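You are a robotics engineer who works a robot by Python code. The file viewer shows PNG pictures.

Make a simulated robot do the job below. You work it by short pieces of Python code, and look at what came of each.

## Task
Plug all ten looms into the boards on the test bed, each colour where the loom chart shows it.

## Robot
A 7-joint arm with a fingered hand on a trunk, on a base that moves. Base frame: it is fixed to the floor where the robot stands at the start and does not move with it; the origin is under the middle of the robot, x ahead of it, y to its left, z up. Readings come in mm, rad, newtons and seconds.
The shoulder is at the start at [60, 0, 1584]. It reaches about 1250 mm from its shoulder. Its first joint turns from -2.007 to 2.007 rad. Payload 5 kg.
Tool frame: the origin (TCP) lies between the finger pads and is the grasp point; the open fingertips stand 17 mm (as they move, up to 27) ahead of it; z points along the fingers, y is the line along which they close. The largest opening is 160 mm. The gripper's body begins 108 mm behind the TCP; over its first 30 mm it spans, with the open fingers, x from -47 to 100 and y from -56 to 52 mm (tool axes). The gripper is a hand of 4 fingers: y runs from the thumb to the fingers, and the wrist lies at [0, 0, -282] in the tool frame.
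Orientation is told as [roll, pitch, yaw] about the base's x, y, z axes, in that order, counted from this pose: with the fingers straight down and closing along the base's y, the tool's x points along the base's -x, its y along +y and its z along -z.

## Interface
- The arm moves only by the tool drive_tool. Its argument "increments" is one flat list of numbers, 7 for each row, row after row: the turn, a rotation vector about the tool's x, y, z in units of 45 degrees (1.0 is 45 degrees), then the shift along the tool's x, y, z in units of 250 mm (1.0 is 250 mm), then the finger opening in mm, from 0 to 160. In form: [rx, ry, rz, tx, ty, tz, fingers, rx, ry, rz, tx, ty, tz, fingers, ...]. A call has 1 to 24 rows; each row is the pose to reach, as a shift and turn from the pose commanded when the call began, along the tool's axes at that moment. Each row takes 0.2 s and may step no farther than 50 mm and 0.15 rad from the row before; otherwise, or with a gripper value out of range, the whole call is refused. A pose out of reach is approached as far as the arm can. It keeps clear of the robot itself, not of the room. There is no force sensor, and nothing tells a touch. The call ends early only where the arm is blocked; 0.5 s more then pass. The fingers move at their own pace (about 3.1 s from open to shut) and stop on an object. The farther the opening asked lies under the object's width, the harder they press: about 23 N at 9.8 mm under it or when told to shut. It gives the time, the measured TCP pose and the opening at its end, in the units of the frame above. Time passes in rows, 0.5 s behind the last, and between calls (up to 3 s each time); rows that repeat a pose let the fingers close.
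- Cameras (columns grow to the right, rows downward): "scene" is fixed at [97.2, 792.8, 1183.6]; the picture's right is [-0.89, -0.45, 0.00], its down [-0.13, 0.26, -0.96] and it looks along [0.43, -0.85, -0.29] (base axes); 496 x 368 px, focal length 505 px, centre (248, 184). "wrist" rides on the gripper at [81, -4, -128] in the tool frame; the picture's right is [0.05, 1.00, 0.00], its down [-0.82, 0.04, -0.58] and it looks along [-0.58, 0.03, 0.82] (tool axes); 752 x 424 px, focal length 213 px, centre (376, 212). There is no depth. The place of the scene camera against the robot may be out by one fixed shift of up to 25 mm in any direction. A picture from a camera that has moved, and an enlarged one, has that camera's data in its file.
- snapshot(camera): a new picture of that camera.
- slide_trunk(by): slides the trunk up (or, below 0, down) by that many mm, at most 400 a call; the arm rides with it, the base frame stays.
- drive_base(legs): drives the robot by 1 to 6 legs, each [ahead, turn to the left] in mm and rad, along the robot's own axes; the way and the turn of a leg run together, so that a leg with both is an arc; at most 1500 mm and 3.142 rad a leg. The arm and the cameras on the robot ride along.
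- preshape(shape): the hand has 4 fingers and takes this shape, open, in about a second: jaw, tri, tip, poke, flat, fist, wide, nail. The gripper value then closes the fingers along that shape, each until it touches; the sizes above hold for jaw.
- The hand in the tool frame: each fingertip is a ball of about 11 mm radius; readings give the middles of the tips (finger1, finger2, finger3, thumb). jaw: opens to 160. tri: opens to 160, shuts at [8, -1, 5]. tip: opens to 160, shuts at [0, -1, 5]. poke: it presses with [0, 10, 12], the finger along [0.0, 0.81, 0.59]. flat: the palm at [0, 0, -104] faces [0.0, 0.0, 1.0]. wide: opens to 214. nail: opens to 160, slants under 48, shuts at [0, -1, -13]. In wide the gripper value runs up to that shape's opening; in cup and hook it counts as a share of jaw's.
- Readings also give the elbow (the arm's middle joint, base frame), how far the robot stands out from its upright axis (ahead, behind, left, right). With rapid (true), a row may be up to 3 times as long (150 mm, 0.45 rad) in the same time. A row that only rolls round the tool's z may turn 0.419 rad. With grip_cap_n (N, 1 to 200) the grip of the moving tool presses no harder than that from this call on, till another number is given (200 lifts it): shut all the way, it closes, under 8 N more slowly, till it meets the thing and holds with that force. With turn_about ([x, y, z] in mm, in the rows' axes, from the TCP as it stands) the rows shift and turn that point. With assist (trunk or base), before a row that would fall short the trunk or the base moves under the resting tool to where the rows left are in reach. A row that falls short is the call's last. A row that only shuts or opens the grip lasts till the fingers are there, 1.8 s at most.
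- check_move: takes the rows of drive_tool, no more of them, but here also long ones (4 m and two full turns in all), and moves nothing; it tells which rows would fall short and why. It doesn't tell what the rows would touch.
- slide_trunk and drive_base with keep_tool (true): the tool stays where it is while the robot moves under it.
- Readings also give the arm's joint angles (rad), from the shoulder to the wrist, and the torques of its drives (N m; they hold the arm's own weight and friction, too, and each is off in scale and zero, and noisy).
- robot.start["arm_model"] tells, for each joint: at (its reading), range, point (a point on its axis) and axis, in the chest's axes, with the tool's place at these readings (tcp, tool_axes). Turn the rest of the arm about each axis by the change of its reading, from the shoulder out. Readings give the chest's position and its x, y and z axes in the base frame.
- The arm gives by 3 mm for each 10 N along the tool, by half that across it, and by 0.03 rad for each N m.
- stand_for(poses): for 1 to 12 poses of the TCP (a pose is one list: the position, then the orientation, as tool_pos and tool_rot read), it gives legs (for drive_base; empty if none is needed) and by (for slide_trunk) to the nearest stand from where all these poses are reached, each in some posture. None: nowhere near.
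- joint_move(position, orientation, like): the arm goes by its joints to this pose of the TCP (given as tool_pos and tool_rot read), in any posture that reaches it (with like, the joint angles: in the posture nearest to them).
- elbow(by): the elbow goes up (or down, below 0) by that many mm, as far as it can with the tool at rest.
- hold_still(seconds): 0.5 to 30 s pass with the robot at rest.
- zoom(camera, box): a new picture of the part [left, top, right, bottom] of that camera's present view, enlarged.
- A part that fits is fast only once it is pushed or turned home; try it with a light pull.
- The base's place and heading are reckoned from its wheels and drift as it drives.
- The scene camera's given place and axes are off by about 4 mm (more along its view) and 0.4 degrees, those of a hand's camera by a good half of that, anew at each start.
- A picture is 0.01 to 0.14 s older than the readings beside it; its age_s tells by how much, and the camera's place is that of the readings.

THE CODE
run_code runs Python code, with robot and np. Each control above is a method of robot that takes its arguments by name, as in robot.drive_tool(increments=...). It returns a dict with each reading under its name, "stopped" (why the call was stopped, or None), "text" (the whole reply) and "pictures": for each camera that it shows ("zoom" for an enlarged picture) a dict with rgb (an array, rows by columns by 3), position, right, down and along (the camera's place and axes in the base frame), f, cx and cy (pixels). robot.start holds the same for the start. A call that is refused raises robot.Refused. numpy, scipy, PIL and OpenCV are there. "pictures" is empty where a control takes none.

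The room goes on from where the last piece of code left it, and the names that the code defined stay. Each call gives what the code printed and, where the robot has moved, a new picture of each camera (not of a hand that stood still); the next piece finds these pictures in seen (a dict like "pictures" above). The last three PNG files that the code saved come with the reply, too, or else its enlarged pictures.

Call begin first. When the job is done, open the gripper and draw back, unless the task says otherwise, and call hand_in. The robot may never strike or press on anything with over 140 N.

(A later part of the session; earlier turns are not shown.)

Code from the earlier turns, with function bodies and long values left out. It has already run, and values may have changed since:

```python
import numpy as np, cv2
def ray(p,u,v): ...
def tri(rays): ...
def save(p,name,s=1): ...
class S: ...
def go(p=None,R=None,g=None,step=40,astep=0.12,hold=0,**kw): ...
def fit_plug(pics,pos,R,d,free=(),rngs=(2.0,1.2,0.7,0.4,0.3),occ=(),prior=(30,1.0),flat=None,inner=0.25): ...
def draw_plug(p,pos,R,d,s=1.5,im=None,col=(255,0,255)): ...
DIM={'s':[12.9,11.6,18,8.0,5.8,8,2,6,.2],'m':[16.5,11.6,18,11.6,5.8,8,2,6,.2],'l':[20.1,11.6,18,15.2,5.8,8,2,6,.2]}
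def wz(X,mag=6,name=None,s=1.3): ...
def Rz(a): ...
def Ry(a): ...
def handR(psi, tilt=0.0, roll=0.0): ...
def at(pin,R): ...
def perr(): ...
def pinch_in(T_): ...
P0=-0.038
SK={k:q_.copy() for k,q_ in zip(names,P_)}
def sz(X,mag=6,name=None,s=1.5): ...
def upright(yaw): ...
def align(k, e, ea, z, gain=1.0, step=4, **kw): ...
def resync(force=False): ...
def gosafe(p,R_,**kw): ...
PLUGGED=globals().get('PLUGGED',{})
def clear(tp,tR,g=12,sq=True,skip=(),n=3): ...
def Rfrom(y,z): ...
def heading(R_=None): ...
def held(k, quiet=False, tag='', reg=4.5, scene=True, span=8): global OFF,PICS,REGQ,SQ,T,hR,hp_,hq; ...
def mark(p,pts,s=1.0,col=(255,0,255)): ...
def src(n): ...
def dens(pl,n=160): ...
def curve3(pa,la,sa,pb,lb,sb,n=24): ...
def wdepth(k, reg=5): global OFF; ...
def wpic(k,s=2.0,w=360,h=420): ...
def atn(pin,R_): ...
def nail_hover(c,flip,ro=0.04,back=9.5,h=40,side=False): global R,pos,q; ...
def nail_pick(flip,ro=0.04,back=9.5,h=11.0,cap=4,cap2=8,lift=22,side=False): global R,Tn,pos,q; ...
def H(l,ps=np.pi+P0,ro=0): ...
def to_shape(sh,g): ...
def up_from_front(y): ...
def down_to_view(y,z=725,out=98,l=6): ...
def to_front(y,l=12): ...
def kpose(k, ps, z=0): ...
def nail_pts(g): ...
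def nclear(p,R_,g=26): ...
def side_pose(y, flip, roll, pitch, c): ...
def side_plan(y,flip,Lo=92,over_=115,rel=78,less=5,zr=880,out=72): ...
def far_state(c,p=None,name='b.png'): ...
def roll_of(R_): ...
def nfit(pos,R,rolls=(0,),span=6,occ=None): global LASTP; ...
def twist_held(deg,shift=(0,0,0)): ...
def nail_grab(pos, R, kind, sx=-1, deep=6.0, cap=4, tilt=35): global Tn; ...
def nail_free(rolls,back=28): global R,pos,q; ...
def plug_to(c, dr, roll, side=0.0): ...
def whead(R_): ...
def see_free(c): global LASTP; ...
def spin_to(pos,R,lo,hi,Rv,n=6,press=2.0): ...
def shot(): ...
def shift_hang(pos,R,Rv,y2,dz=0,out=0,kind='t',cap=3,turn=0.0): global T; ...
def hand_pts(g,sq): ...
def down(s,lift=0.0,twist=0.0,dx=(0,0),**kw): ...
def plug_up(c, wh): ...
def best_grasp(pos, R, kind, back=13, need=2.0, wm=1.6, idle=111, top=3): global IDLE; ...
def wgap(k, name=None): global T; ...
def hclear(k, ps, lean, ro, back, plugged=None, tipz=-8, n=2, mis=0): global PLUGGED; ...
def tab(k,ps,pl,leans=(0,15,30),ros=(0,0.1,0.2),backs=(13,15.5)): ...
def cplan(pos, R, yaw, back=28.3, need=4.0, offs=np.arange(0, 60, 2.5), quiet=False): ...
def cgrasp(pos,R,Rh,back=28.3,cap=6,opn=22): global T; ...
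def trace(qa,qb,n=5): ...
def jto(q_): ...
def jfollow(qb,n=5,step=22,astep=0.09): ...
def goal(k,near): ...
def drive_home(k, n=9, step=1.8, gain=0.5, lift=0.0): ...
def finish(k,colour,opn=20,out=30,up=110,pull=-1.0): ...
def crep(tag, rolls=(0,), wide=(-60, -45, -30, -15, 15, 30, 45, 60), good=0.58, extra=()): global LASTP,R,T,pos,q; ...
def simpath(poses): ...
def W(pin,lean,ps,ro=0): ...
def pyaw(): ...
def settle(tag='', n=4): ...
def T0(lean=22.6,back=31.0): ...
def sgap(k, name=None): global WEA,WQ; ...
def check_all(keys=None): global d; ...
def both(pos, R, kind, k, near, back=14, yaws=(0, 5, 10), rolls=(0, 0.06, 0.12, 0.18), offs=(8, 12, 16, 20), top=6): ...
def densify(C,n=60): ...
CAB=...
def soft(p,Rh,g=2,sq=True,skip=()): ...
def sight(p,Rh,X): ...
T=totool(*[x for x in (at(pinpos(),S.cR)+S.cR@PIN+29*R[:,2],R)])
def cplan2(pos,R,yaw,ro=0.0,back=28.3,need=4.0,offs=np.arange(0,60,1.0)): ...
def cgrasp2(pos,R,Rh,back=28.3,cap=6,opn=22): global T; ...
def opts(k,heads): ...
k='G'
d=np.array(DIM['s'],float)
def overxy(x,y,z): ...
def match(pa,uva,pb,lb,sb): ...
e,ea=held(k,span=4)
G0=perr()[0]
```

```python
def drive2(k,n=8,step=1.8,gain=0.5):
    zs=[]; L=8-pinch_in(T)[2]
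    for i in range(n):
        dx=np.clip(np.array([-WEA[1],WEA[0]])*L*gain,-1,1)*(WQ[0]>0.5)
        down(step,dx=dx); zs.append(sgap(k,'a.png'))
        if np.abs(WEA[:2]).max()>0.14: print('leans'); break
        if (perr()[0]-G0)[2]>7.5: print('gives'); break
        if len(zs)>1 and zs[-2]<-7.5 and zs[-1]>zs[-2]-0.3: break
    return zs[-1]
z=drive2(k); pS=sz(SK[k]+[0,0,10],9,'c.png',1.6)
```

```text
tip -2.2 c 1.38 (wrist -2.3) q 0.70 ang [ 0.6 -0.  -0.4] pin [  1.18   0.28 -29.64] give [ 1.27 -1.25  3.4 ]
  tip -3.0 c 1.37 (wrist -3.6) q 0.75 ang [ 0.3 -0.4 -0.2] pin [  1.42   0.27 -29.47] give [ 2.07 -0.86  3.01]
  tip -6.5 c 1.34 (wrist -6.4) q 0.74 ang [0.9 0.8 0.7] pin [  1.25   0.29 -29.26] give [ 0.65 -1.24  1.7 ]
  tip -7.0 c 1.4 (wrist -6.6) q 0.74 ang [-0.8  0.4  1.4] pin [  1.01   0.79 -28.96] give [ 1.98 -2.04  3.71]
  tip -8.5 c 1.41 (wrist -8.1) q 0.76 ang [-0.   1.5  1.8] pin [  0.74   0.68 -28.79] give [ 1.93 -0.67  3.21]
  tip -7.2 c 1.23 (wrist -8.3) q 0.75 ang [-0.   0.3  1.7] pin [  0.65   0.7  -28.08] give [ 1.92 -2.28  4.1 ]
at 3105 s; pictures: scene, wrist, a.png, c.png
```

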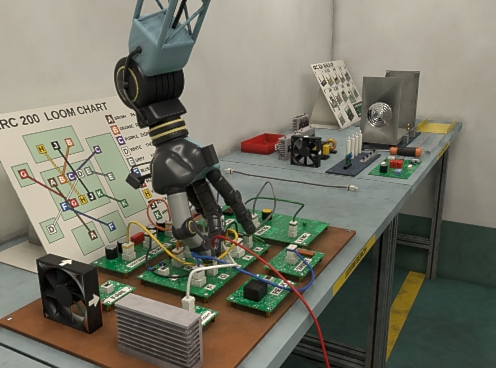

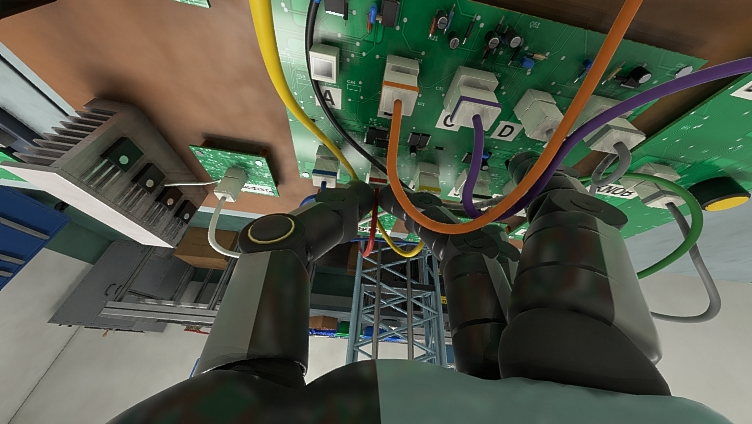

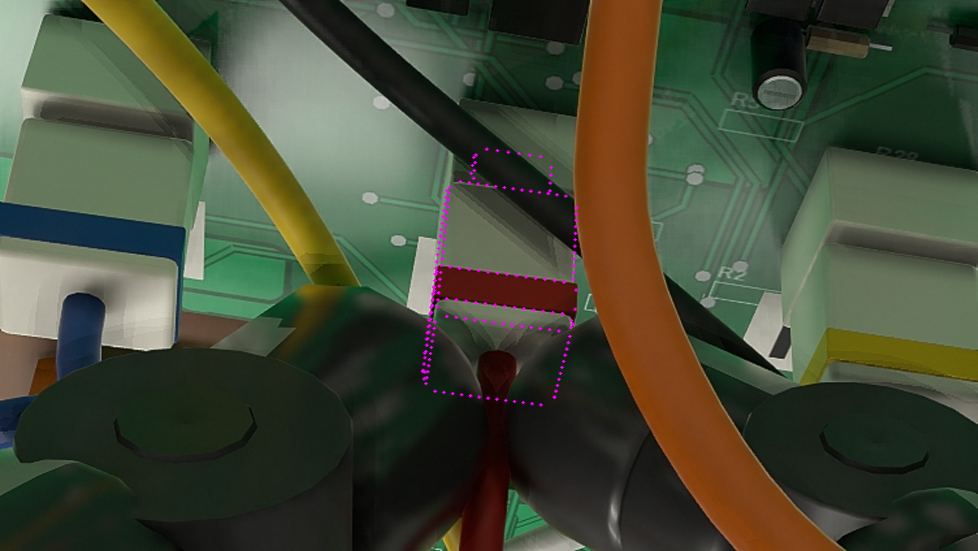

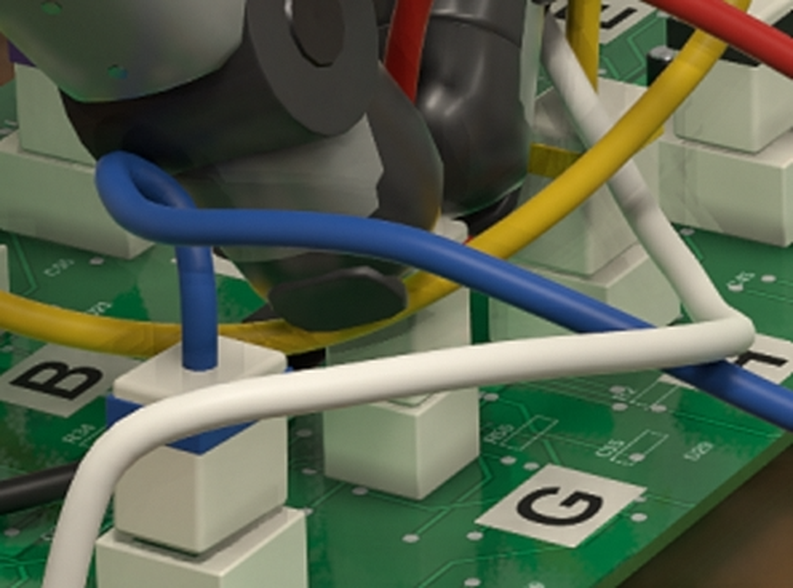

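```python
down(1.5); wgap(k)
g0=(perr()[0]-G0)[2]
go(S.cp+[0,0,g0+1.2],step=1.5,quiet=True,contact=True); wgap(k)
go(S.cp+[0,0,0.8],step=1.5,quiet=True,contact=True); wgap(k)
down(5.5); wgap(k); down(1.8); wgap(k,'b.png')
go(S.cp+[0,0,max(0,(perr()[0]-G0)[2]-1)],step=1.5,quiet=True,contact=True)
go(g=12,hold=4,quiet=True,contact=True); PLUGGED[k]='red'; resync()
pS=sz([480,130,860],4,'a.png',1.6)
```

```text
tip -8.3 cc 0.19 q 0.72 ang [0.1 0.4 1.8] pin [  0.54   0.64 -27.69] give [ 1.92 -2.18  5.3 ] g 0.1
  tip -8.5 cc 0.21 q 0.84 ang [-0.6 -1.   1.9] pin [ -0.55   0.88 -28.33] give [ 0.64 -0.37 -0.51] g 0.1
  tip -8.2 cc 0.21 q 0.74 ang [-0.5 -0.1  1.7] pin [ -0.61   1.   -28.09] give [ 0.74 -0.57 -1.41] g 0.1
  tip -8.2 cc 0.22 q 0.74 ang [-0.4  0.1  1.8] pin [ -0.44   0.69 -27.48] give [ 2.13 -0.79  4.5 ] g 0.1
  tip -8.3 cc 0.21 q 0.75 ang [0.1 0.5 2. ] pin [ -0.27   0.73 -27.05] give [ 1.63 -1.78  5.5 ] g 0.1
at 3113 s; pictures: scene, wrist, b.png, a.png
```

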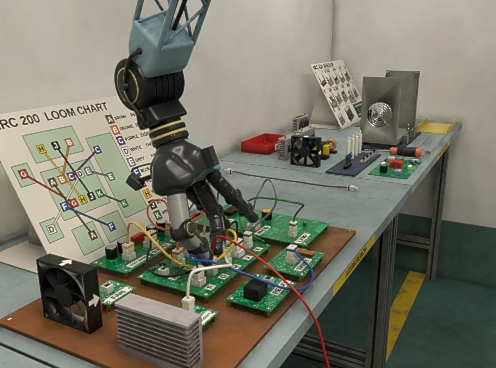

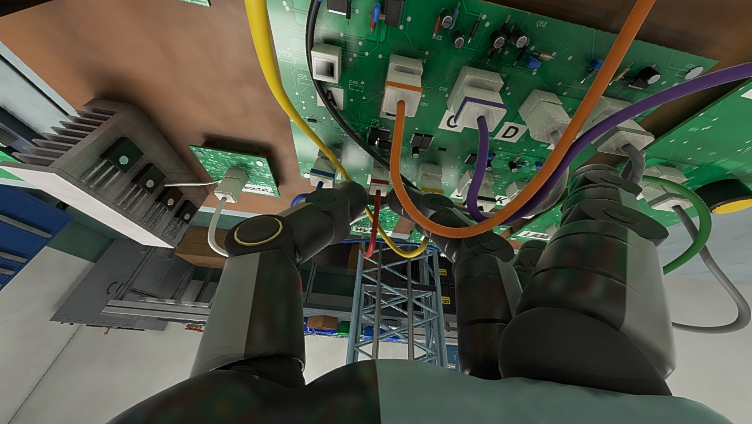

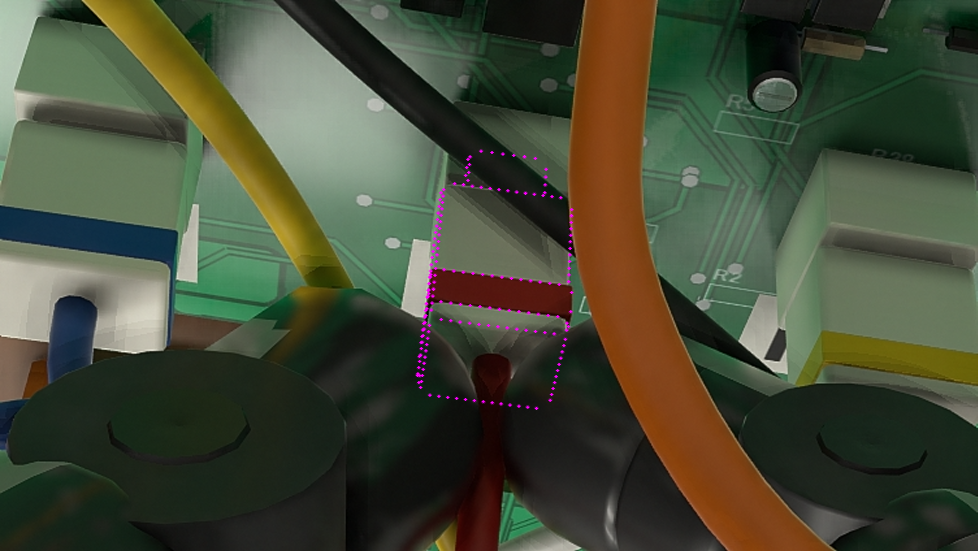

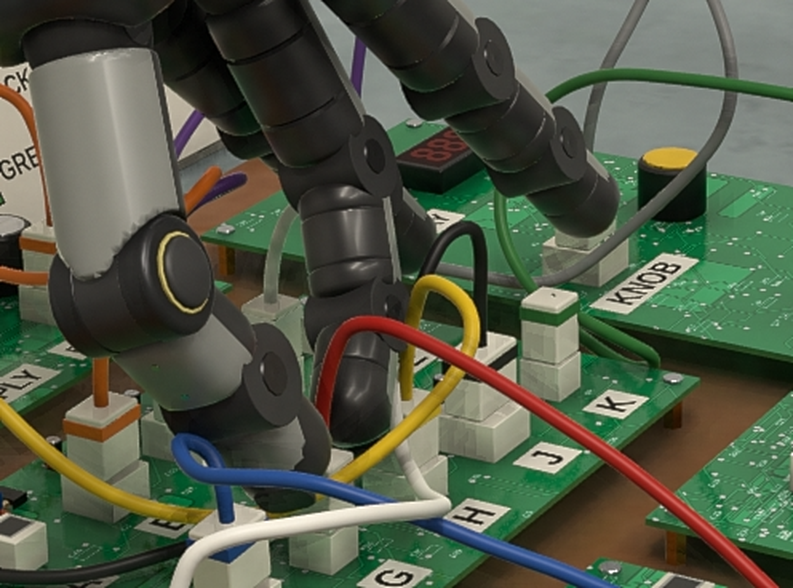

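```python
go(S.cp+[0,0,30],step=4,quiet=True); pS=sz([490,130,865],4,'a.png',1.4)
go(S.cp+[3,0,35],step=5,quiet=True); pS=sz([490,130,875],3.5,'b.png',1.6)
```

```text
at 3117 s; pictures: scene, wrist, a.png, b.png
```

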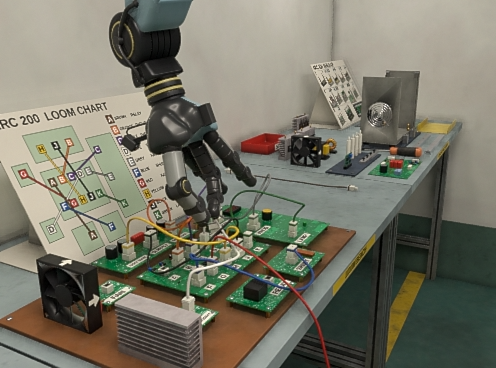

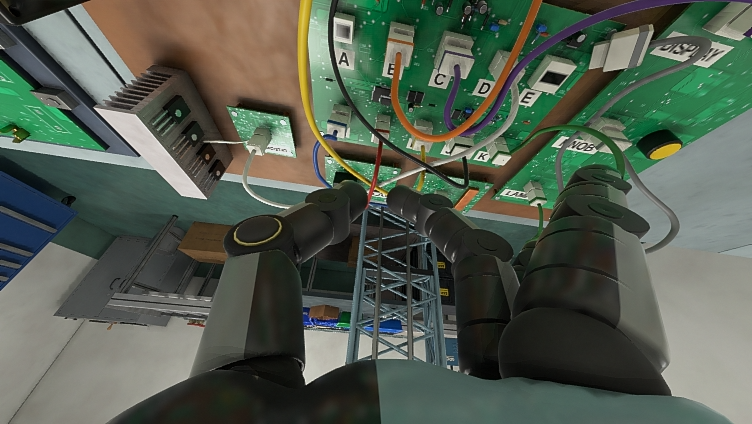

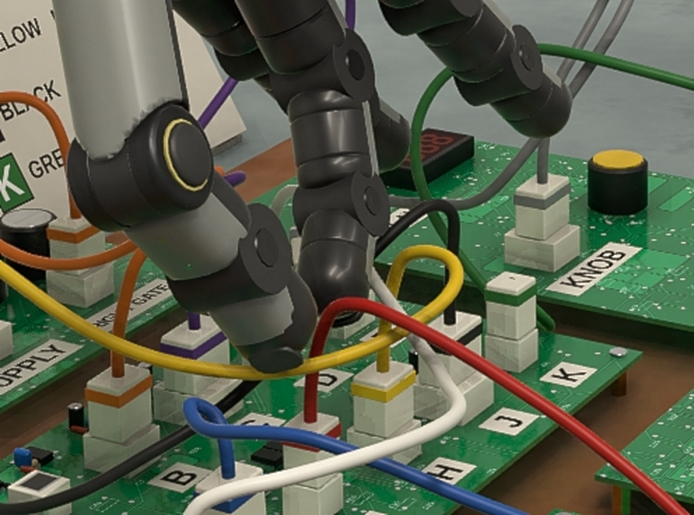

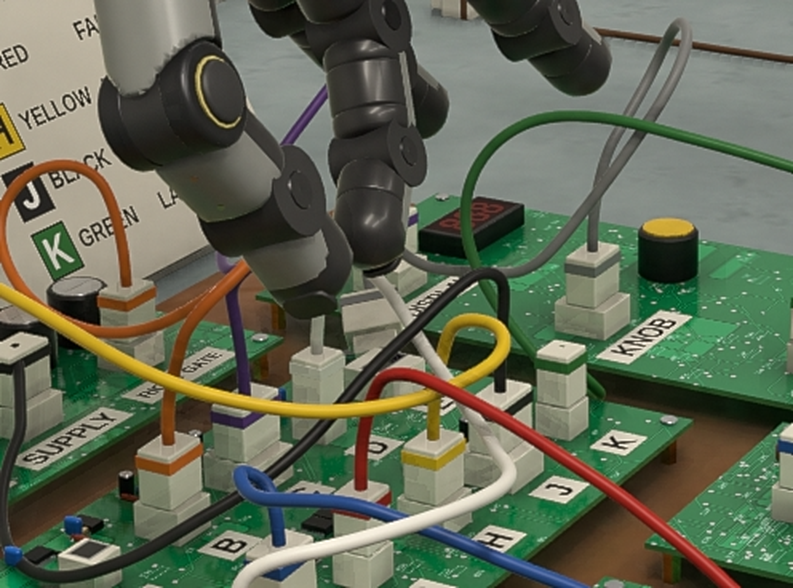

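```python
PLUGGED.pop('E')
pA=wz([550,20,830],3,'a.png',1.3)
go(S.cp+[0,0,70],step=10,quiet=True)
pS=sz([545,15,830],6,'b.png',1.6); pA=wz([550,15,820],4,'c.png',1.3); check_all()
```

```text
{'SHUNT': (-8.5, 1.92), 'F': (-8.5, 1.53), 'KNOB': (-8.5, 2.18), 'LAMP': (-8.0, 1.79), 'C': (-8.25, 1.79), 'DISPLAY': (-8.25, 1.55), 'B': (-8.75, 2.16), 'RGATE': (-8.5, 1.54), 'THERMO': (-8.75, 1.99), 'D': (-8.25, 1.75), 'H': (-8.75, 1.81), 'K': (-8.5, 2.1), 'LGATE': (-8.75, 2.18), 'J': (-8.5, 1.58), 'SUPPLY': (-8.75, 2.22), 'G': (-8.75, 1.53)}
at 3119 s; pictures: scene, wrist, a.png, b.png, c.png
```

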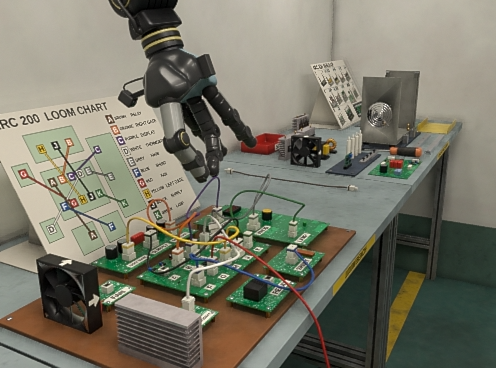

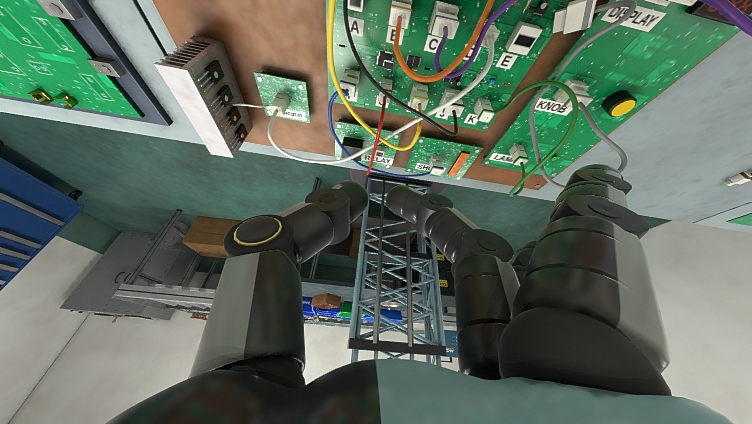

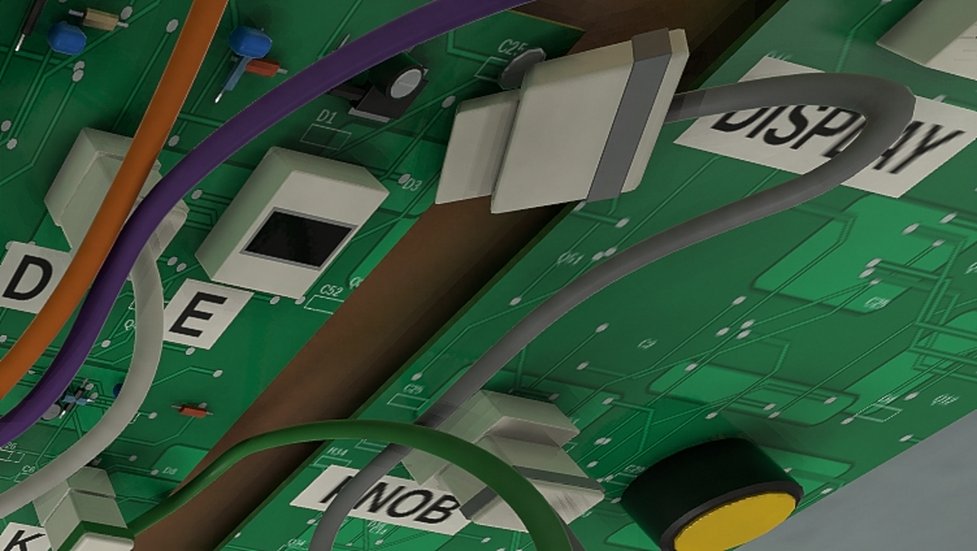

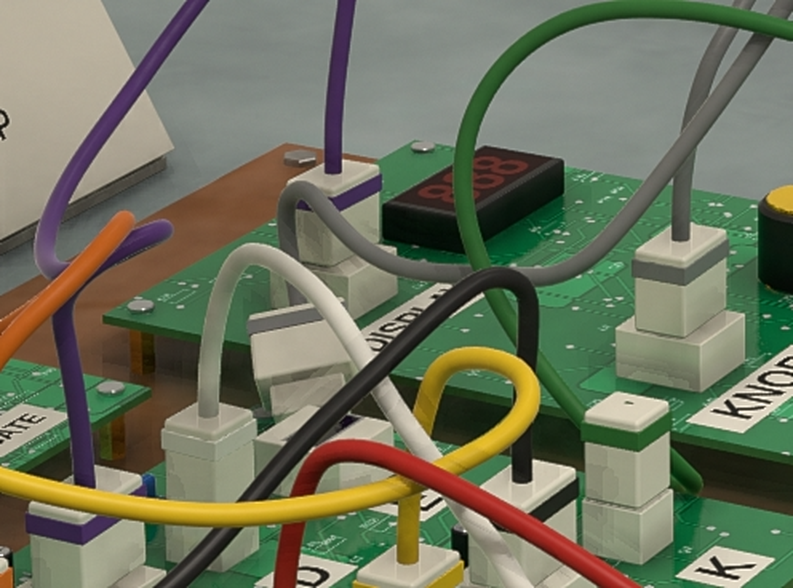

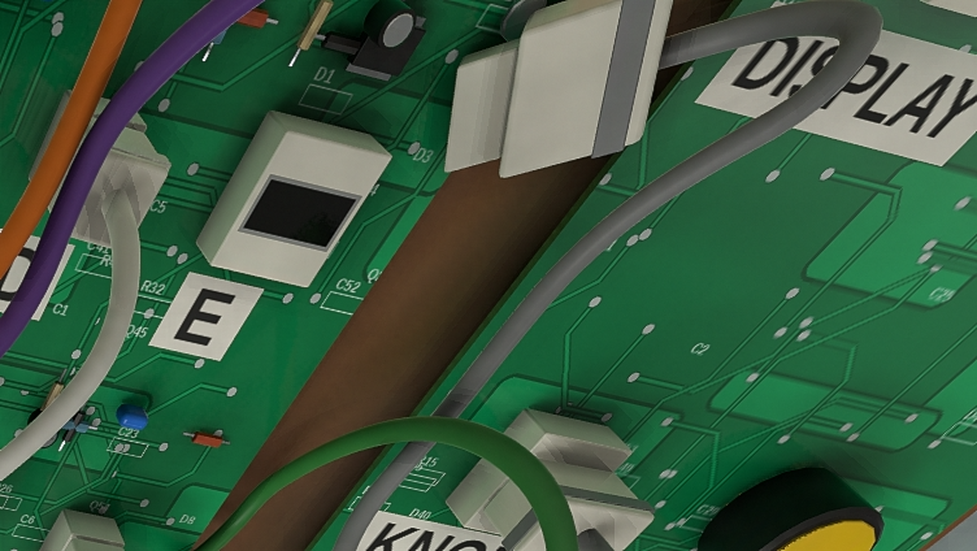

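```python
k='E'; d=np.array(DIM['l'],float)
go(S.cp+[60,-60,0],step=15,quiet=True,hold=1)
pA=wz([565,15,815],6,'a.png',1.3); pS=sz([565,15,820],9,'b.png',1.6)
```

```text
at 3121 s; pictures: scene, wrist, a.png, b.png
```

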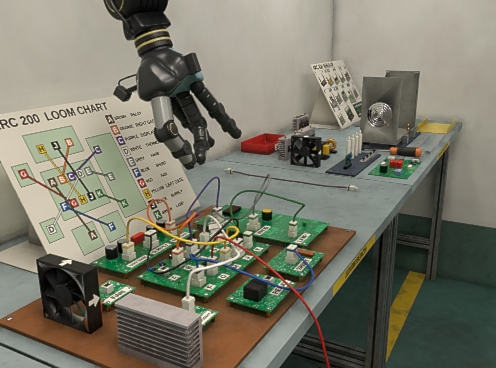

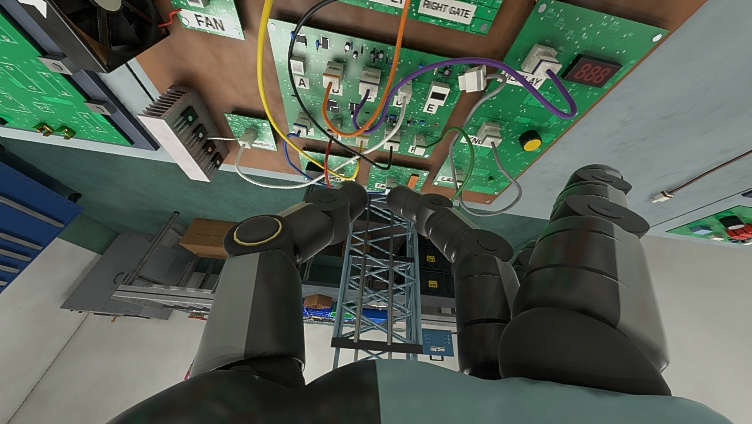

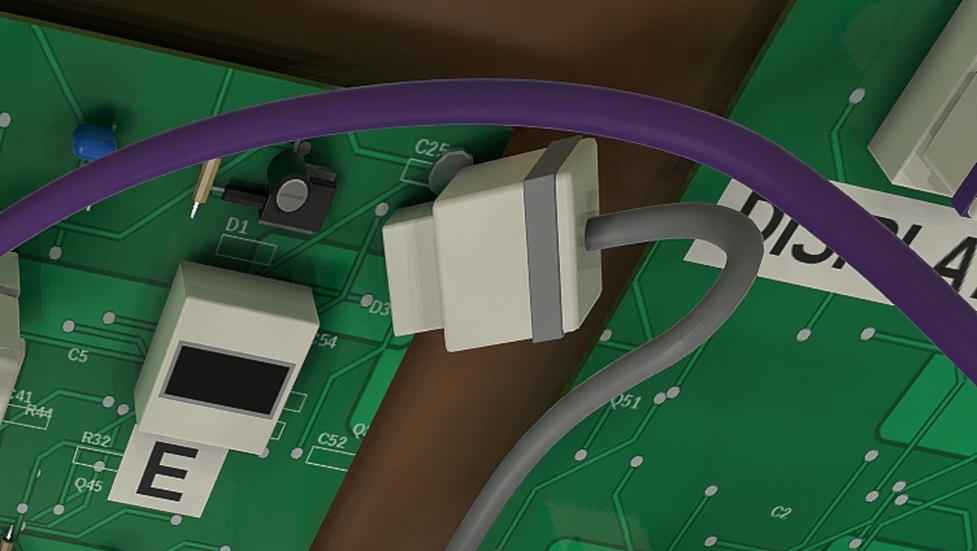

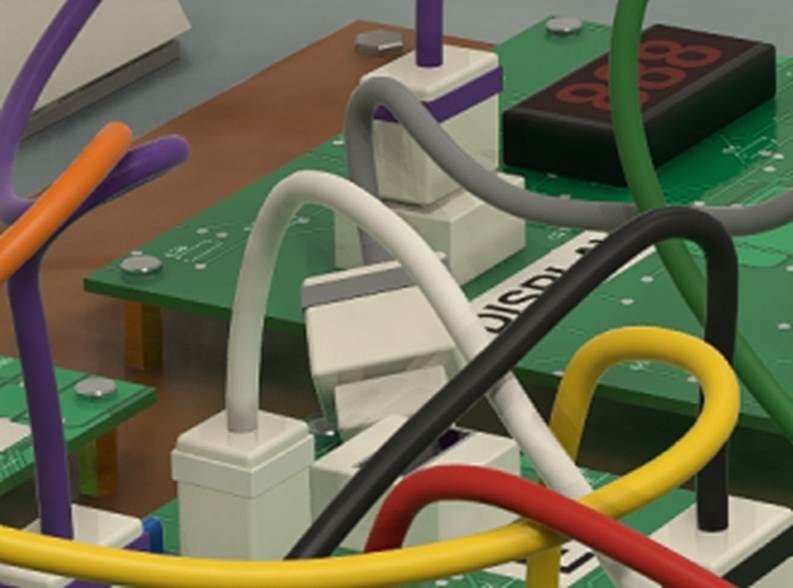

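```python
pts=[tri([ray(pA,a[0]/1.3,a[1]/1.3),ray(pS,b[0]/1.6,b[1]/1.6)]) for a,b in (((434,200),(312,372)),((447,351),(455,345)),((558,175),(302,282)),((566,335),(442,255)))]
for p_ in pts: print(p_)
Q=np.array([p_[0] for p_ in pts]); n=(Q[0]+Q[1]-Q[2]-Q[3]); n/=np.linalg.norm(n); w=Q[0]+Q[2]-Q[1]-Q[3]; w-=n*(w@n); w/=np.linalg.norm(w)
R=np.c_[np.cross(w,n),w,n]; t=R[:,0]*np.sign(R[2,0]); pos=(Q[0]+Q[1])/2-5.8*t
r=fit_plug([pA,pS],pos,R,d,rngs=(2,1.5,1,0.6,0.4,0.3),prior=(6,0.4)); pos,R=r[0],r[1]; print(pos,R[:,2],R[:,1],r[3])
save(draw_plug(pA,pos,R,d,1.3),'a.png'); save(draw_plug(pS,pos,R,d,1.6),'b.png')
```

```text
(array([571.96,  25.82, 811.75]), [0.38802753931423284, 0.3880275393142454])
(array([555.04,  16.38, 815.17]), [0.4962480485590543, 0.4962480485591273])
(array([579.96,  14.42, 819.43]), [0.44387665659567765, 0.44387665659569175])
(array([563.15,   4.93, 822.96]), [0.7110222067669572, 0.7110222067669827])
[562.95  18.11 808.02] [-0.51  0.74 -0.44] [ 0.86  0.49 -0.18] 0.6133364688911114
at 3121 s; pictures: a.png, b.png
```

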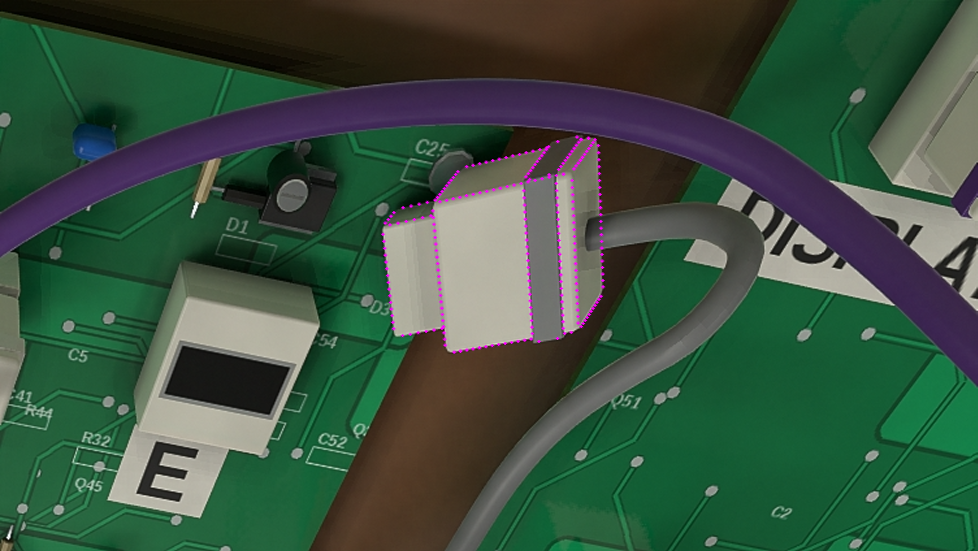

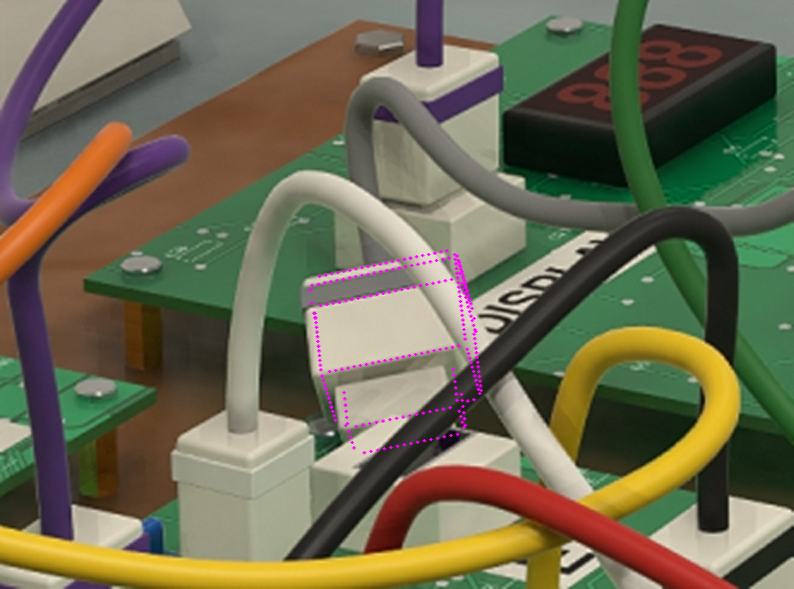

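```python
gp,gR=pos.copy(),R.copy()
out=[]; n=gR[:,2]; pin=gp-29*n; B0=Rfrom(gR[:,1],n)
for yw in range(0,360,10):
    for off in (-45,-35,-25,-15,15,25,35,45):
        Rq=B0@Rz(-np.radians(yw))@Ry(-np.radians(off)); tp=at(pin,Rq)
        if Rq[2,2]>-0.45: continue
        c=min(clear(tp,Rq,20,False,n=1)+clear(tp,Rq,1,True,n=1))
        if c[0]<-3: continue
        Tq=(Rq.T@(gp-tp),Rq.T@gR); o=[]
        for a in (P0,P0+np.pi):
            Rh=upright(a)@Tq[1].T; o.append((int(np.degrees(heading(Rh))),clear(SK[k]-Rh@Tq[0],Rh,1,True,skip=(k,),n=1)[0]))
        out.append((min(c[0],max(o[0][1][0],o[1][1][0])),yw,off,int(np.degrees(heading(Rq))),Rq[:,2].round(2),c,o))
out.sort(key=lambda r:-r[0])
for r in out[:14]: print(r[1:])
print('at E, lean 10/20')
for ps in range(0,360,15):
    print(ps,[clear(at(SK[k]+[0,0,29],Rh),Rh,1,True,skip=(k,),n=1)[0] for Rh in (handR(np.radians(ps)+P0,-np.radians(l),-0.015) for l in (10,22))])
```

```text
(170, -25, -65, array([-0.49,  0.44, -0.75]), (5.1, 'th', 'gates'), [(-12, (-8.0, 'idle-30', 'KNOBplug')), (167, (10.2, 'idle-30', 'parts2'))])
(170, -35, -65, array([-0.46,  0.29, -0.84]), (5.1, 'th', 'gates'), [(-12, (-10.6, 'idle-30', 'KNOBplug')), (167, (5.0, 'idle-30', 'parts2'))])
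(180, -25, -60, array([-0.43,  0.47, -0.77]), (5.0, 'thnail', 'gates'), [(-2, (-10.5, 'idle-30', 'KNOBplug')), (177, (6.6, 'idle-30', 'parts2'))])
(160, -25, -70, array([-0.55,  0.41, -0.72]), (4.6, 'th', 'gates'), [(-22, (6.7, 'idle-30', 'KNOBplug')), (157, (13.5, 'f2', 'Dplug'))])
(160, -15, -70, array([-0.55,  0.56, -0.62]), (4.6, 'th', 'gates'), [(-22, (8.7, 'idle-30', 'KNOBplug')), (157, (9.2, 'idle+30', 'Cplug'))])
(160, -35, -70, array([-0.54,  0.26, -0.8 ]), (4.5, 'th', 'gates'), [(-22, (4.3, 'idle-30', 'KNOBplug')), (157, (11.6, 'idle-30', 'gates'))])
(160, -45, -70, array([-0.51,  0.1 , -0.85]), (4.4, 'th', 'gates'), [(-22, (0.1, 'idle-30', 'KNOB')), (157, (8.2, 'idle-30', 'gates'))])
(180, -15, -60, array([-0.47,  0.59, -0.65]), (3.6, 'idle+30', 'lampb'), [(-2, (-8.0, 'idle-30', 'KNOBplug')), (177, (11.5, 'idle-30', 'parts2'))])
(170, -15, -65, array([-0.51,  0.57, -0.64]), (2.6, 'idle+30', 'KNOBplug'), [(-12, (-5.2, 'idle-30', 'KNOBplug')), (167, (9.9, 'idle+30', 'Cplug'))])
(180, -35, -60, array([-0.37,  0.34, -0.86]), (4.3, 'idle+30', 'knob'), [(-2, (-11.8, 'idle-30', 'KNOBplug')), (177, (2.0, 'idle-30', 'parts2'))])
(150, -45, -76, array([-0.61,  0.07, -0.79]), (1.5, 'th', 'lampb'), [(-32, (7.5, 'idle-30', 'lampb')), (147, (5.2, 'idle-30', 'SUPPLY'))])
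(150, -35, -76, array([-0.62,  0.23, -0.75]), (1.4, 'th', 'lampb'), [(-32, (11.5, 'idle-30', 'lampb')), (147, (4.1, 'idle-30', 'SUPPLYplug'))])
(150, -25, -76, array([-0.61,  0.4 , -0.68]), (1.2, 'th', 'lampb'), [(-32, (12.2, 'th', 'Dplug')), (147, (2.7, 'idle-30', 'SUPPLYplug'))])
(170, -45, -65, array([-0.41,  0.14, -0.9 ]), (5.1, 'th', 'gates'), [(-12, (-13.9, 'idle-30', 'KNOBplug')), (167, (-0.2, 'idle-30', 'parts2'))])
at E, lean 10/20
0 [(3.5, 'idle-30', 'KNOBplug'), (3.9, 'idle+30', 'DISPLAYplug')]
15 [(-7.4, 'idle+30', 'DISPLAYplug'), (-13.4, 'idle+30', 'DISPLAYplug')]
30 [(6.9, 'idle+30', 'DISPLAYplug'), (4.7, 'idle+30', 'DISPLAYplug')]
45 [(3.0, 'idle-30', 'DISPLAYplug'), (9.0, 'idle-30', 'DISPLAYplug')]
60 [(6.7, 'idle-30', 'DISPLAYplug'), (12.4, 'idle-30', 'DISPLAYplug')]
75 [(-2.5, 'idle+30', 'RGATEplug'), (-4.1, 'idle+30', 'RGATEplug')]
90 [(-7.5, 'idle+30', 'RGATEplug'), (-11.9, 'idle+30', 'RGATEplug')]
105 [(5.8, 'idle+30', 'SUPPLYplug'), (6.5, 'idle+30', 'SUPPLYplug')]
120 [(2.7, 'idle-30', 'RGATEplug'), (5.5, 'idle+30', 'SUPPLYplug')]
135 [(11.5, 'idle-30', 'RGATEplug'), (12.7, 'idle+30', 'parts2')]
150 [(6.0, 'idle+30', 'Cplug'), (2.8, 'idle+30', 'Cplug')]
165 [(-1.3, 'idle+30', 'Cplug'), (-4.0, 'idle+30', 'Cplug')]
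180 [(12.0, 'f2', 'Dplug'), (6.9, 'idle+30', 'parts1')]
195 [(-1.4, 'idle+30', 'Hplug'), (-1.4, 'idle+30', 'Hplug')]
210 [(-5.2, 'idle+30', 'Hplug'), (-7.9, 'idle+30', 'Hplug')]
225 [(3.4, 'idle+30', 'Jplug'), (1.2, 'idle+30', 'Jplug')]
240 [(3.5, 'idle-30', 'Hplug'), (9.5, 'idle-30', 'Hplug')]
255 [(7.0, 'idle-30', 'Jplug'), (11.0, 'idle+30', 'Kplug')]
270 [(14.5, 'idle-30', 'Jplug'), (16.1, 'idle+30', 'main')]
285 [(16.9, 'thnail', 'parts2'), (16.2, 'idle+30', 'lampb')]
300 [(15.2, 'idle+30', 'KNOBplug'), (11.4, 'idle+30', 'KNOBplug')]
315 [(-3.6, 'idle+30', 'KNOBplug'), (-5.8, 'idle+30', 'KNOBplug')]
330 [(-3.4, 'idle+30', 'KNOBplug'), (-6.5, 'idle+30', 'KNOBplug')]
345 [(8.6, 'idle-30', 'KNOBplug'), (11.8, 'th', 'Dplug')]
at 3121 s; pictures: none, as the robot has not moved
```

```python
out=[]
for back in (29,31):
  pin=gp-back*n
  for yw in range(-60,65,5):
    for off in (15,22,30,38,45):
        Rq=B0@Rz(-np.radians(yw))@Ry(-np.radians(off)); tp=at(pin,Rq)
        c=sorted(clear(tp,Rq,16,False,n=2)+clear(tp,Rq,1,True,n=2))
        if c[0][0]<-4: continue
        Tq=(Rq.T@(gp-tp),Rq.T@gR); o=[]
        for a in (P0,P0+np.pi):
            Rh=upright(a)@Tq[1].T; o.append((int(np.degrees(heading(Rh))),clear(SK[k]-Rh@Tq[0],Rh,1,True,skip=(k,),n=1)[0]))
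        out.append((c[0][0],back,yw,off,int(np.degrees(heading(Rq))),Rq[:,2].round(2).tolist(),c[0],o))
out.sort(key=lambda r:-r[0])
for r in out[:22]: print(r[1:])
```

```text
(31, 25, 45, 130, [-0.05, 0.37, -0.93], (0.9, 'idle-30', 'cap4'), [(202, (-11.5, 'idle+30', 'Hplug')), (22, (-8.9, 'idle+30', 'DISPLAYplug'))])
(31, 30, 30, 133, [-0.19, 0.56, -0.81], (0.2, 'thnail', 'lampb'), [(207, (-9.0, 'idle+30', 'Hplug')), (27, (2.9, 'idle+30', 'DISPLAYplug'))])
(31, 30, 45, 133, [-0.01, 0.41, -0.91], (0.1, 'thnail', 'lampb'), [(207, (-11.4, 'idle+30', 'Hplug')), (27, (-1.8, 'idle+30', 'DISPLAYplug'))])
(31, 30, 38, 133, [-0.1, 0.48, -0.87], (0.0, 'thnail', 'lampb'), [(207, (-10.2, 'idle+30', 'Hplug')), (27, (0.6, 'idle+30', 'DISPLAYplug'))])
(29, 25, 45, 130, [-0.05, 0.37, -0.93], (-0.4, 'idle-30', 'cap4'), [(202, (-11.5, 'idle+30', 'Hplug')), (22, (-8.9, 'idle+30', 'DISPLAYplug'))])
(31, 35, 15, 135, [-0.35, 0.69, -0.64], (-0.6, 'thnail', 'lampb'), [(212, (1.2, 'idle+30', 'Hplug')), (32, (13.6, 'idle-30', 'DISPLAYplug'))])
(29, 30, 30, 133, [-0.19, 0.56, -0.81], (-0.7, 'thnail', 'lampb'), [(207, (-9.0, 'idle+30', 'Hplug')), (27, (2.9, 'idle+30', 'DISPLAYplug'))])
(29, 30, 38, 133, [-0.1, 0.48, -0.87], (-0.8, 'thnail', 'lampb'), [(207, (-10.2, 'idle+30', 'Hplug')), (27, (0.6, 'idle+30', 'DISPLAYplug'))])
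(29, 30, 45, 133, [-0.01, 0.41, -0.91], (-0.8, 'thnail', 'lampb'), [(207, (-11.4, 'idle+30', 'Hplug')), (27, (-2.0, 'idle+30', 'DISPLAY'))])
(31, 35, 22, 135, [-0.27, 0.65, -0.72], (-1.1, 'thnail', 'lampb'), [(212, (-0.8, 'idle+30', 'Hplug')), (32, (12.9, 'idle+30', 'DISPLAYplug'))])
(31, 15, 38, 126, [-0.22, 0.38, -0.9], (-1.2, 'idle+30', 'RGATEplug'), [(192, (-1.4, 'idle+30', 'Hplug')), (12, (-14.5, 'idle+30', 'DISPLAYplug'))])
(31, 35, 30, 135, [-0.16, 0.59, -0.79], (-1.4, 'thnail', 'lampb'), [(212, (-2.4, 'idle+30', 'Hplug')), (32, (11.0, 'idle+30', 'DISPLAYplug'))])
(31, 35, 45, 135, [0.03, 0.45, -0.89], (-1.4, 'thnail', 'lampb'), [(212, (-6.7, 'idle+30', 'Jplug')), (32, (5.7, 'idle+30', 'DISPLAY'))])
(29, 35, 15, 135, [-0.35, 0.69, -0.64], (-1.5, 'thnail', 'lampb'), [(212, (0.5, 'idle+30', 'Hplug')), (32, (11.9, 'idle-30', 'DISPLAYplug'))])
(31, 35, 38, 135, [-0.06, 0.52, -0.85], (-1.5, 'thnail', 'lampb'), [(212, (-4.5, 'idle+30', 'Jplug')), (32, (8.6, 'idle+30', 'DISPLAYplug'))])
(29, 35, 22, 135, [-0.27, 0.65, -0.72], (-1.9, 'thnail', 'lampb'), [(212, (-1.2, 'idle+30', 'Jplug')), (32, (12.8, 'idle+30', 'DISPLAYplug'))])
(31, 40, 15, 138, [-0.34, 0.7, -0.63], (-2.1, 'thnail', 'lampb'), [(217, (0.2, 'idle+30', 'Jplug')), (37, (9.9, 'idle-30', 'DISPLAYplug'))])
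(29, 35, 30, 135, [-0.16, 0.59, -0.79], (-2.3, 'thnail', 'lampb'), [(212, (-3.4, 'idle+30', 'Jplug')), (32, (11.0, 'idle+30', 'DISPLAYplug'))])
(29, 35, 45, 135, [0.03, 0.45, -0.89], (-2.3, 'thnail', 'lampb'), [(212, (-7.6, 'idle+30', 'Jplug')), (32, (4.6, 'idle+30', 'DISPLAY'))])
(29, 35, 38, 135, [-0.06, 0.52, -0.85], (-2.4, 'thnail', 'lampb'), [(212, (-5.8, 'idle+30', 'Jplug')), (32, (8.1, 'idle+30', 'DISPLAY'))])
(29, 15, 38, 126, [-0.22, 0.38, -0.9], (-2.5, 'idle-30', 'cap4'), [(192, (-2.4, 'idle+30', 'Hplug')), (12, (-15.4, 'idle+30', 'DISPLAYplug'))])
(31, 30, 22, 133, [-0.29, 0.62, -0.73], (-2.5, 'idle-30', 'cap4'), [(207, (-7.6, 'idle+30', 'Hplug')), (27, (4.8, 'idle+30', 'DISPLAYplug'))])
at 3121 s; pictures: none, as the robot has not moved
```

```python
Rq=handR(np.radians(-20),-np.radians(5),0)
gosafe(at([490,-10,1040],Rq),Rq,step=20,astep=0.08,hold=1,quiet=True)
pA=wz([530,-20,855],2.6,'a.png',1.5); pS=sz([525,-15,865],4,'b.png',2)
```

```text
at 3123 s; pictures: scene, wrist, a.png, b.png
```

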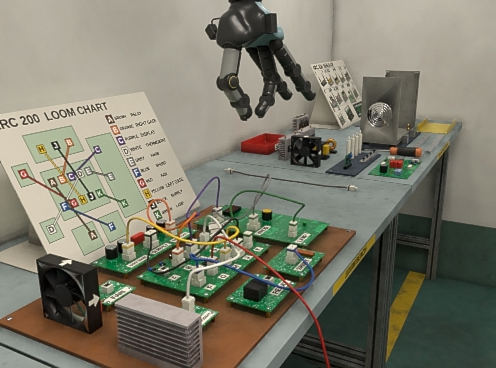

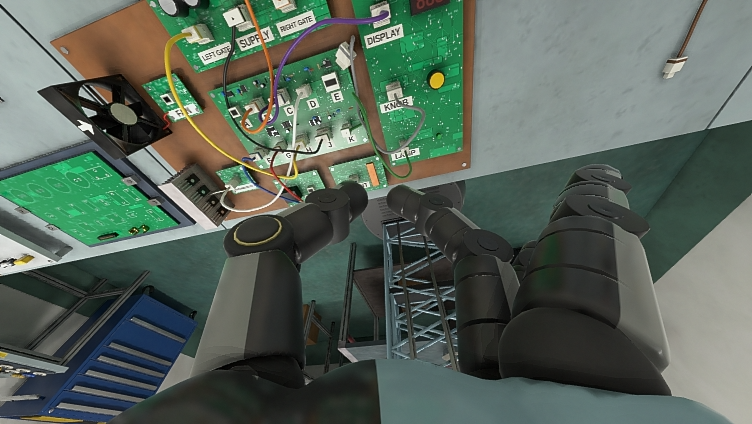

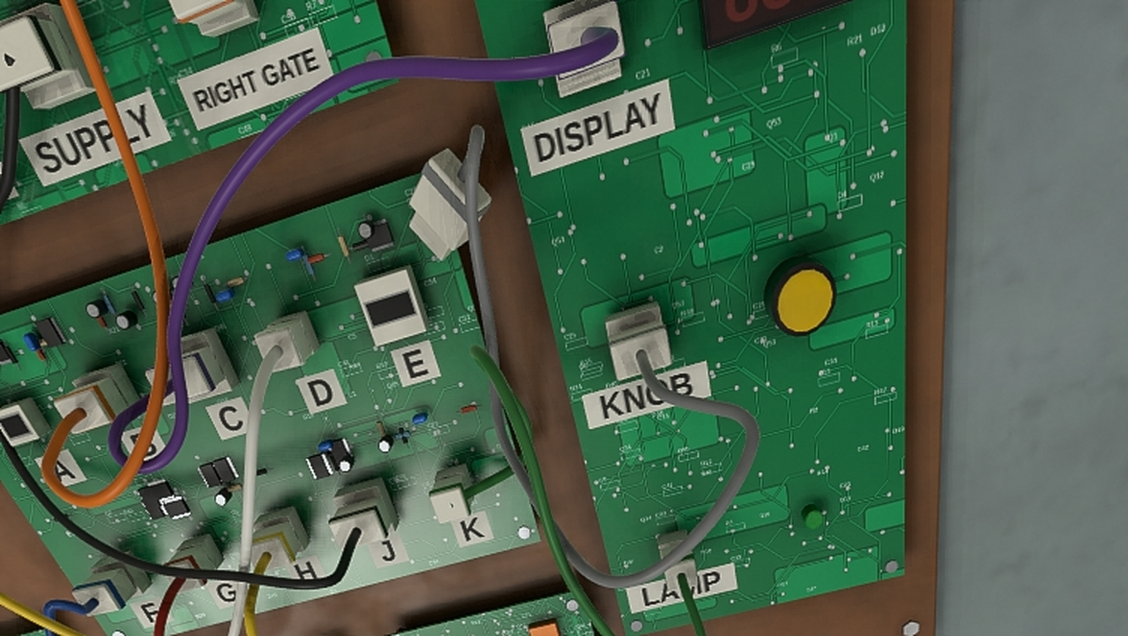

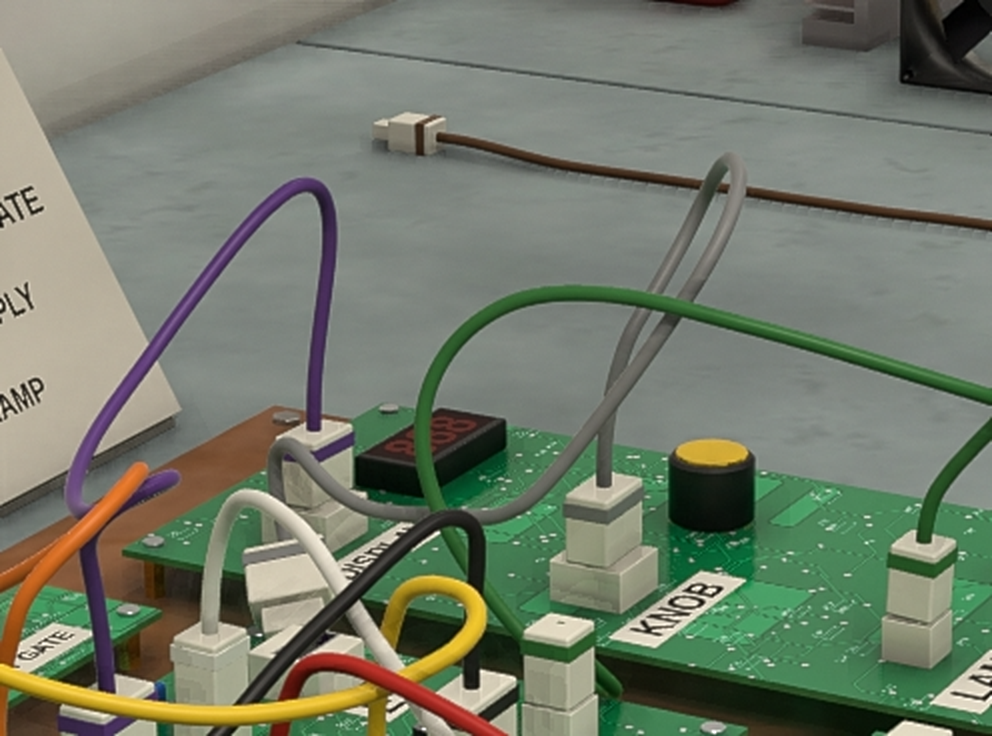

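```python
gA=[(466,172),(474,145),(478,130),(474,170),(476,240),(490,320),(497,400),(510,460),(545,520),(580,570),(625,583),(680,560),(730,495),(752,435),(735,410),(690,403),(655,388),(642,355)]
gS=[(284,535),(274,480),(280,445),(300,455),(335,492),(390,512),(470,516),(520,508),(565,460),(620,390),(680,305),(725,230),(738,180),(728,157),(700,200),(660,280),(620,360),(606,420),(604,485)]
CGr=curve3(pA,gA,1.5,pS,gS,2,n=18); print(CGr.round(0).tolist())
pA_=[(180,385),(140,405),(116,440),(140,468),(172,450),(178,380),(180,300),(205,225),(255,150),(320,95),(390,68),(480,70),(570,62),(612,42)]
pS_=[(103,650),(95,580),(92,530),(130,497),(175,478),(130,500),(85,512),(73,490),(90,440),(150,355),(220,260),(280,195),(315,185),(330,230),(320,330),(315,428)]
CP=curve3(pA,pA_,1.5,pS,pS_,2,n=14); print(CP.round(0).tolist())
nA=[(470,490),(505,473),(525,465),(520,425),(495,385),(475,350),(495,375),(520,440),(545,510),(575,585),(605,634)]
nS=[(590,650),(610,680),(620,695),(570,660),(510,610),(455,545),(428,470),(428,390),(465,325),(530,295),(620,297),(760,335),(900,375)]
CG=curve3(pA,nA,1.5,pS,nS,2,n=12); print(CG.round(0).tolist())
```

```text
length 342 gap mean 0.9 max 4.6
[[576.0, 0.0, 820.0], [582.0, -8.0, 836.0], [566.0, -0.0, 835.0], [546.0, 4.0, 831.0], [527.0, 7.0, 834.0], [508.0, 12.0, 840.0], [494.0, 11.0, 854.0], [483.0, 6.0, 870.0], [473.0, 0.0, 886.0], [465.0, -8.0, 903.0], [465.0, -23.0, 916.0], [471.0, -41.0, 915.0], [481.0, -58.0, 910.0], [493.0, -67.0, 900.0], [499.0, -59.0, 883.0], [503.0, -45.0, 869.0], [508.0, -41.0, 851.0], [508.0, -41.0, 831.0]]
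length 335 gap mean 0.9 max 7.7
[[549.0, 120.0, 839.0], [546.0, 132.0, 862.0], [534.0, 125.0, 880.0], [544.0, 105.0, 873.0], [565.0, 98.0, 860.0], [583.0, 81.0, 855.0], [593.0, 58.0, 861.0], [600.0, 34.0, 864.0], [600.0, 10.0, 874.0], [595.0, -9.0, 890.0], [588.0, -31.0, 899.0], [587.0, -41.0, 879.0], [589.0, -41.0, 854.0], [592.0, -50.0, 830.0]]
length 250 gap mean 0.8 max 11.6
[[477.0, 35.0, 819.0], [475.0, 20.0, 803.0], [490.0, 11.0, 803.0], [508.0, 13.0, 816.0], [523.0, 14.0, 833.0], [530.0, 11.0, 854.0], [528.0, 5.0, 875.0], [511.0, 1.0, 889.0], [489.0, -0.0, 893.0], [467.0, -1.0, 891.0], [444.0, -3.0, 886.0], [424.0, -8.0, 878.0]]
at 3123 s; pictures: none, as the robot has not moved
```

```python
CAB['grey']=densify(CGr,90); CAB['purple']=densify(CP,90); CAB['green']=densify(np.r_[CG,[[405,-20,868],[418,-36,850],[423,-36,830]]],80)
for ps in (-20,-12,-5,0):
    for ro in (0.1,0.2):
        for l in (0,-8):
            p,Rq=W([556,2,833],l,ps,ro); print(ps,ro,l,clear(p,Rq,1,True,n=1),clear(p,Rq,18,False,n=1),soft(p,Rq,18,False,skip=('yellow','black')),soft(p,Rq,1,True,skip=('yellow','black','grey'))[:1])
```

```text
-20 0.1 0 [(14.1, 'idle-30', 'knob')] [(9.0, 'thnail', 'E')] [(-8, 'idle-30', 'grey'), (5, 'th', 'purple'), (24, 'th', 'green')] [(10, 'th', 'purple')]
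-20 0.1 -8 [(10.2, 'idle-30', 'knob')] [(9.7, 'thnail', 'E')] [(-9, 'idle-30', 'grey'), (10, 'th', 'purple'), (24, 'th', 'green')] [(15, 'th', 'purple')]
-20 0.2 0 [(15.4, 'thnail', 'E')] [(8.4, 'thnail', 'E')] [(-8, 'idle-30', 'grey'), (1, 'th', 'purple'), (24, 'f2', 'green')] [(5, 'th', 'purple')]
-20 0.2 -8 [(15.3, 'thnail', 'main')] [(9.3, 'thnail', 'E')] [(-11, 'idle-30', 'grey'), (5, 'th', 'purple'), (23, 'f2', 'green')] [(10, 'th', 'purple')]
-12 0.1 0 [(11.5, 'idle-30', 'knob')] [(7.9, 'thnail', 'E')] [(2, 'idle-30', 'grey'), (11, 'th', 'purple'), (22, 'th', 'green')] [(12, 'idle+30', 'purple')]
-12 0.1 -8 [(7.3, 'idle-30', 'knob')] [(8.0, 'thnail', 'E')] [(-5, 'idle-30', 'grey'), (16, 'th', 'purple'), (22, 'th', 'green')] [(16, 'th', 'green')]
-12 0.2 0 [(15.2, 'th', 'E')] [(7.4, 'thnail', 'E')] [(3, 'idle-30', 'grey'), (7, 'th', 'purple'), (22, 'th', 'green')] [(8, 'idle+30', 'purple')]
-12 0.2 -8 [(15.2, 'th', 'E')] [(7.7, 'thnail', 'E')] [(-4, 'idle-30', 'grey'), (11, 'th', 'purple'), (18, 'th', 'white')] [(14, 'idle+30', 'purple')]
-5 0.1 0 [(11.0, 'idle-30', 'knob')] [(8.0, 'thnail', 'E')] [(5, 'f2', 'grey'), (16, 'th', 'purple'), (20, 'th', 'green')] [(8, 'idle+30', 'purple')]
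-5 0.1 -8 [(6.8, 'idle-30', 'knob')] [(7.7, 'thnail', 'E')] [(2, 'idle-30', 'grey'), (18, 'th', 'white'), (19, 'th', 'green')] [(13, 'idle+30', 'purple')]
-5 0.2 0 [(14.9, 'th', 'E')] [(7.6, 'thnail', 'E')] [(5, 'f2', 'grey'), (12, 'th', 'purple'), (18, 'th', 'white')] [(4, 'idle+30', 'purple')]
-5 0.2 -8 [(14.9, 'th', 'E')] [(7.5, 'thnail', 'E')] [(5, 'idle-30', 'grey'), (12, 'th', 'white'), (15, 'th', 'purple')] [(9, 'idle+30', 'purple')]
0 0.1 0 [(12.6, 'idle-30', 'knob')] [(8.2, 'thnail', 'E')] [(5, 'f2', 'grey'), (15, 'idle+30', 'purple'), (18, 'th', 'green')] [(5, 'idle+30', 'purple')]
0 0.1 -8 [(8.9, 'idle-30', 'knob')] [(7.9, 'thnail', 'E')] [(5, 'f2', 'grey'), (16, 'th', 'white'), (17, 'th', 'green')] [(9, 'idle+30', 'purple')]
0 0.2 0 [(14.8, 'th', 'E')] [(7.9, 'thnail', 'E')] [(5, 'f2', 'grey'), (13, 'idle+30', 'purple'), (14, 'th', 'white')] [(1, 'idle+30', 'purple')]
0 0.2 -8 [(14.8, 'th', 'E')] [(7.8, 'thnail', 'E')] [(5, 'f2', 'grey'), (10, 'th', 'white'), (16, 'th', 'purple')] [(6, 'idle+30', 'purple')]
at 3123 s; pictures: none, as the robot has not moved
```

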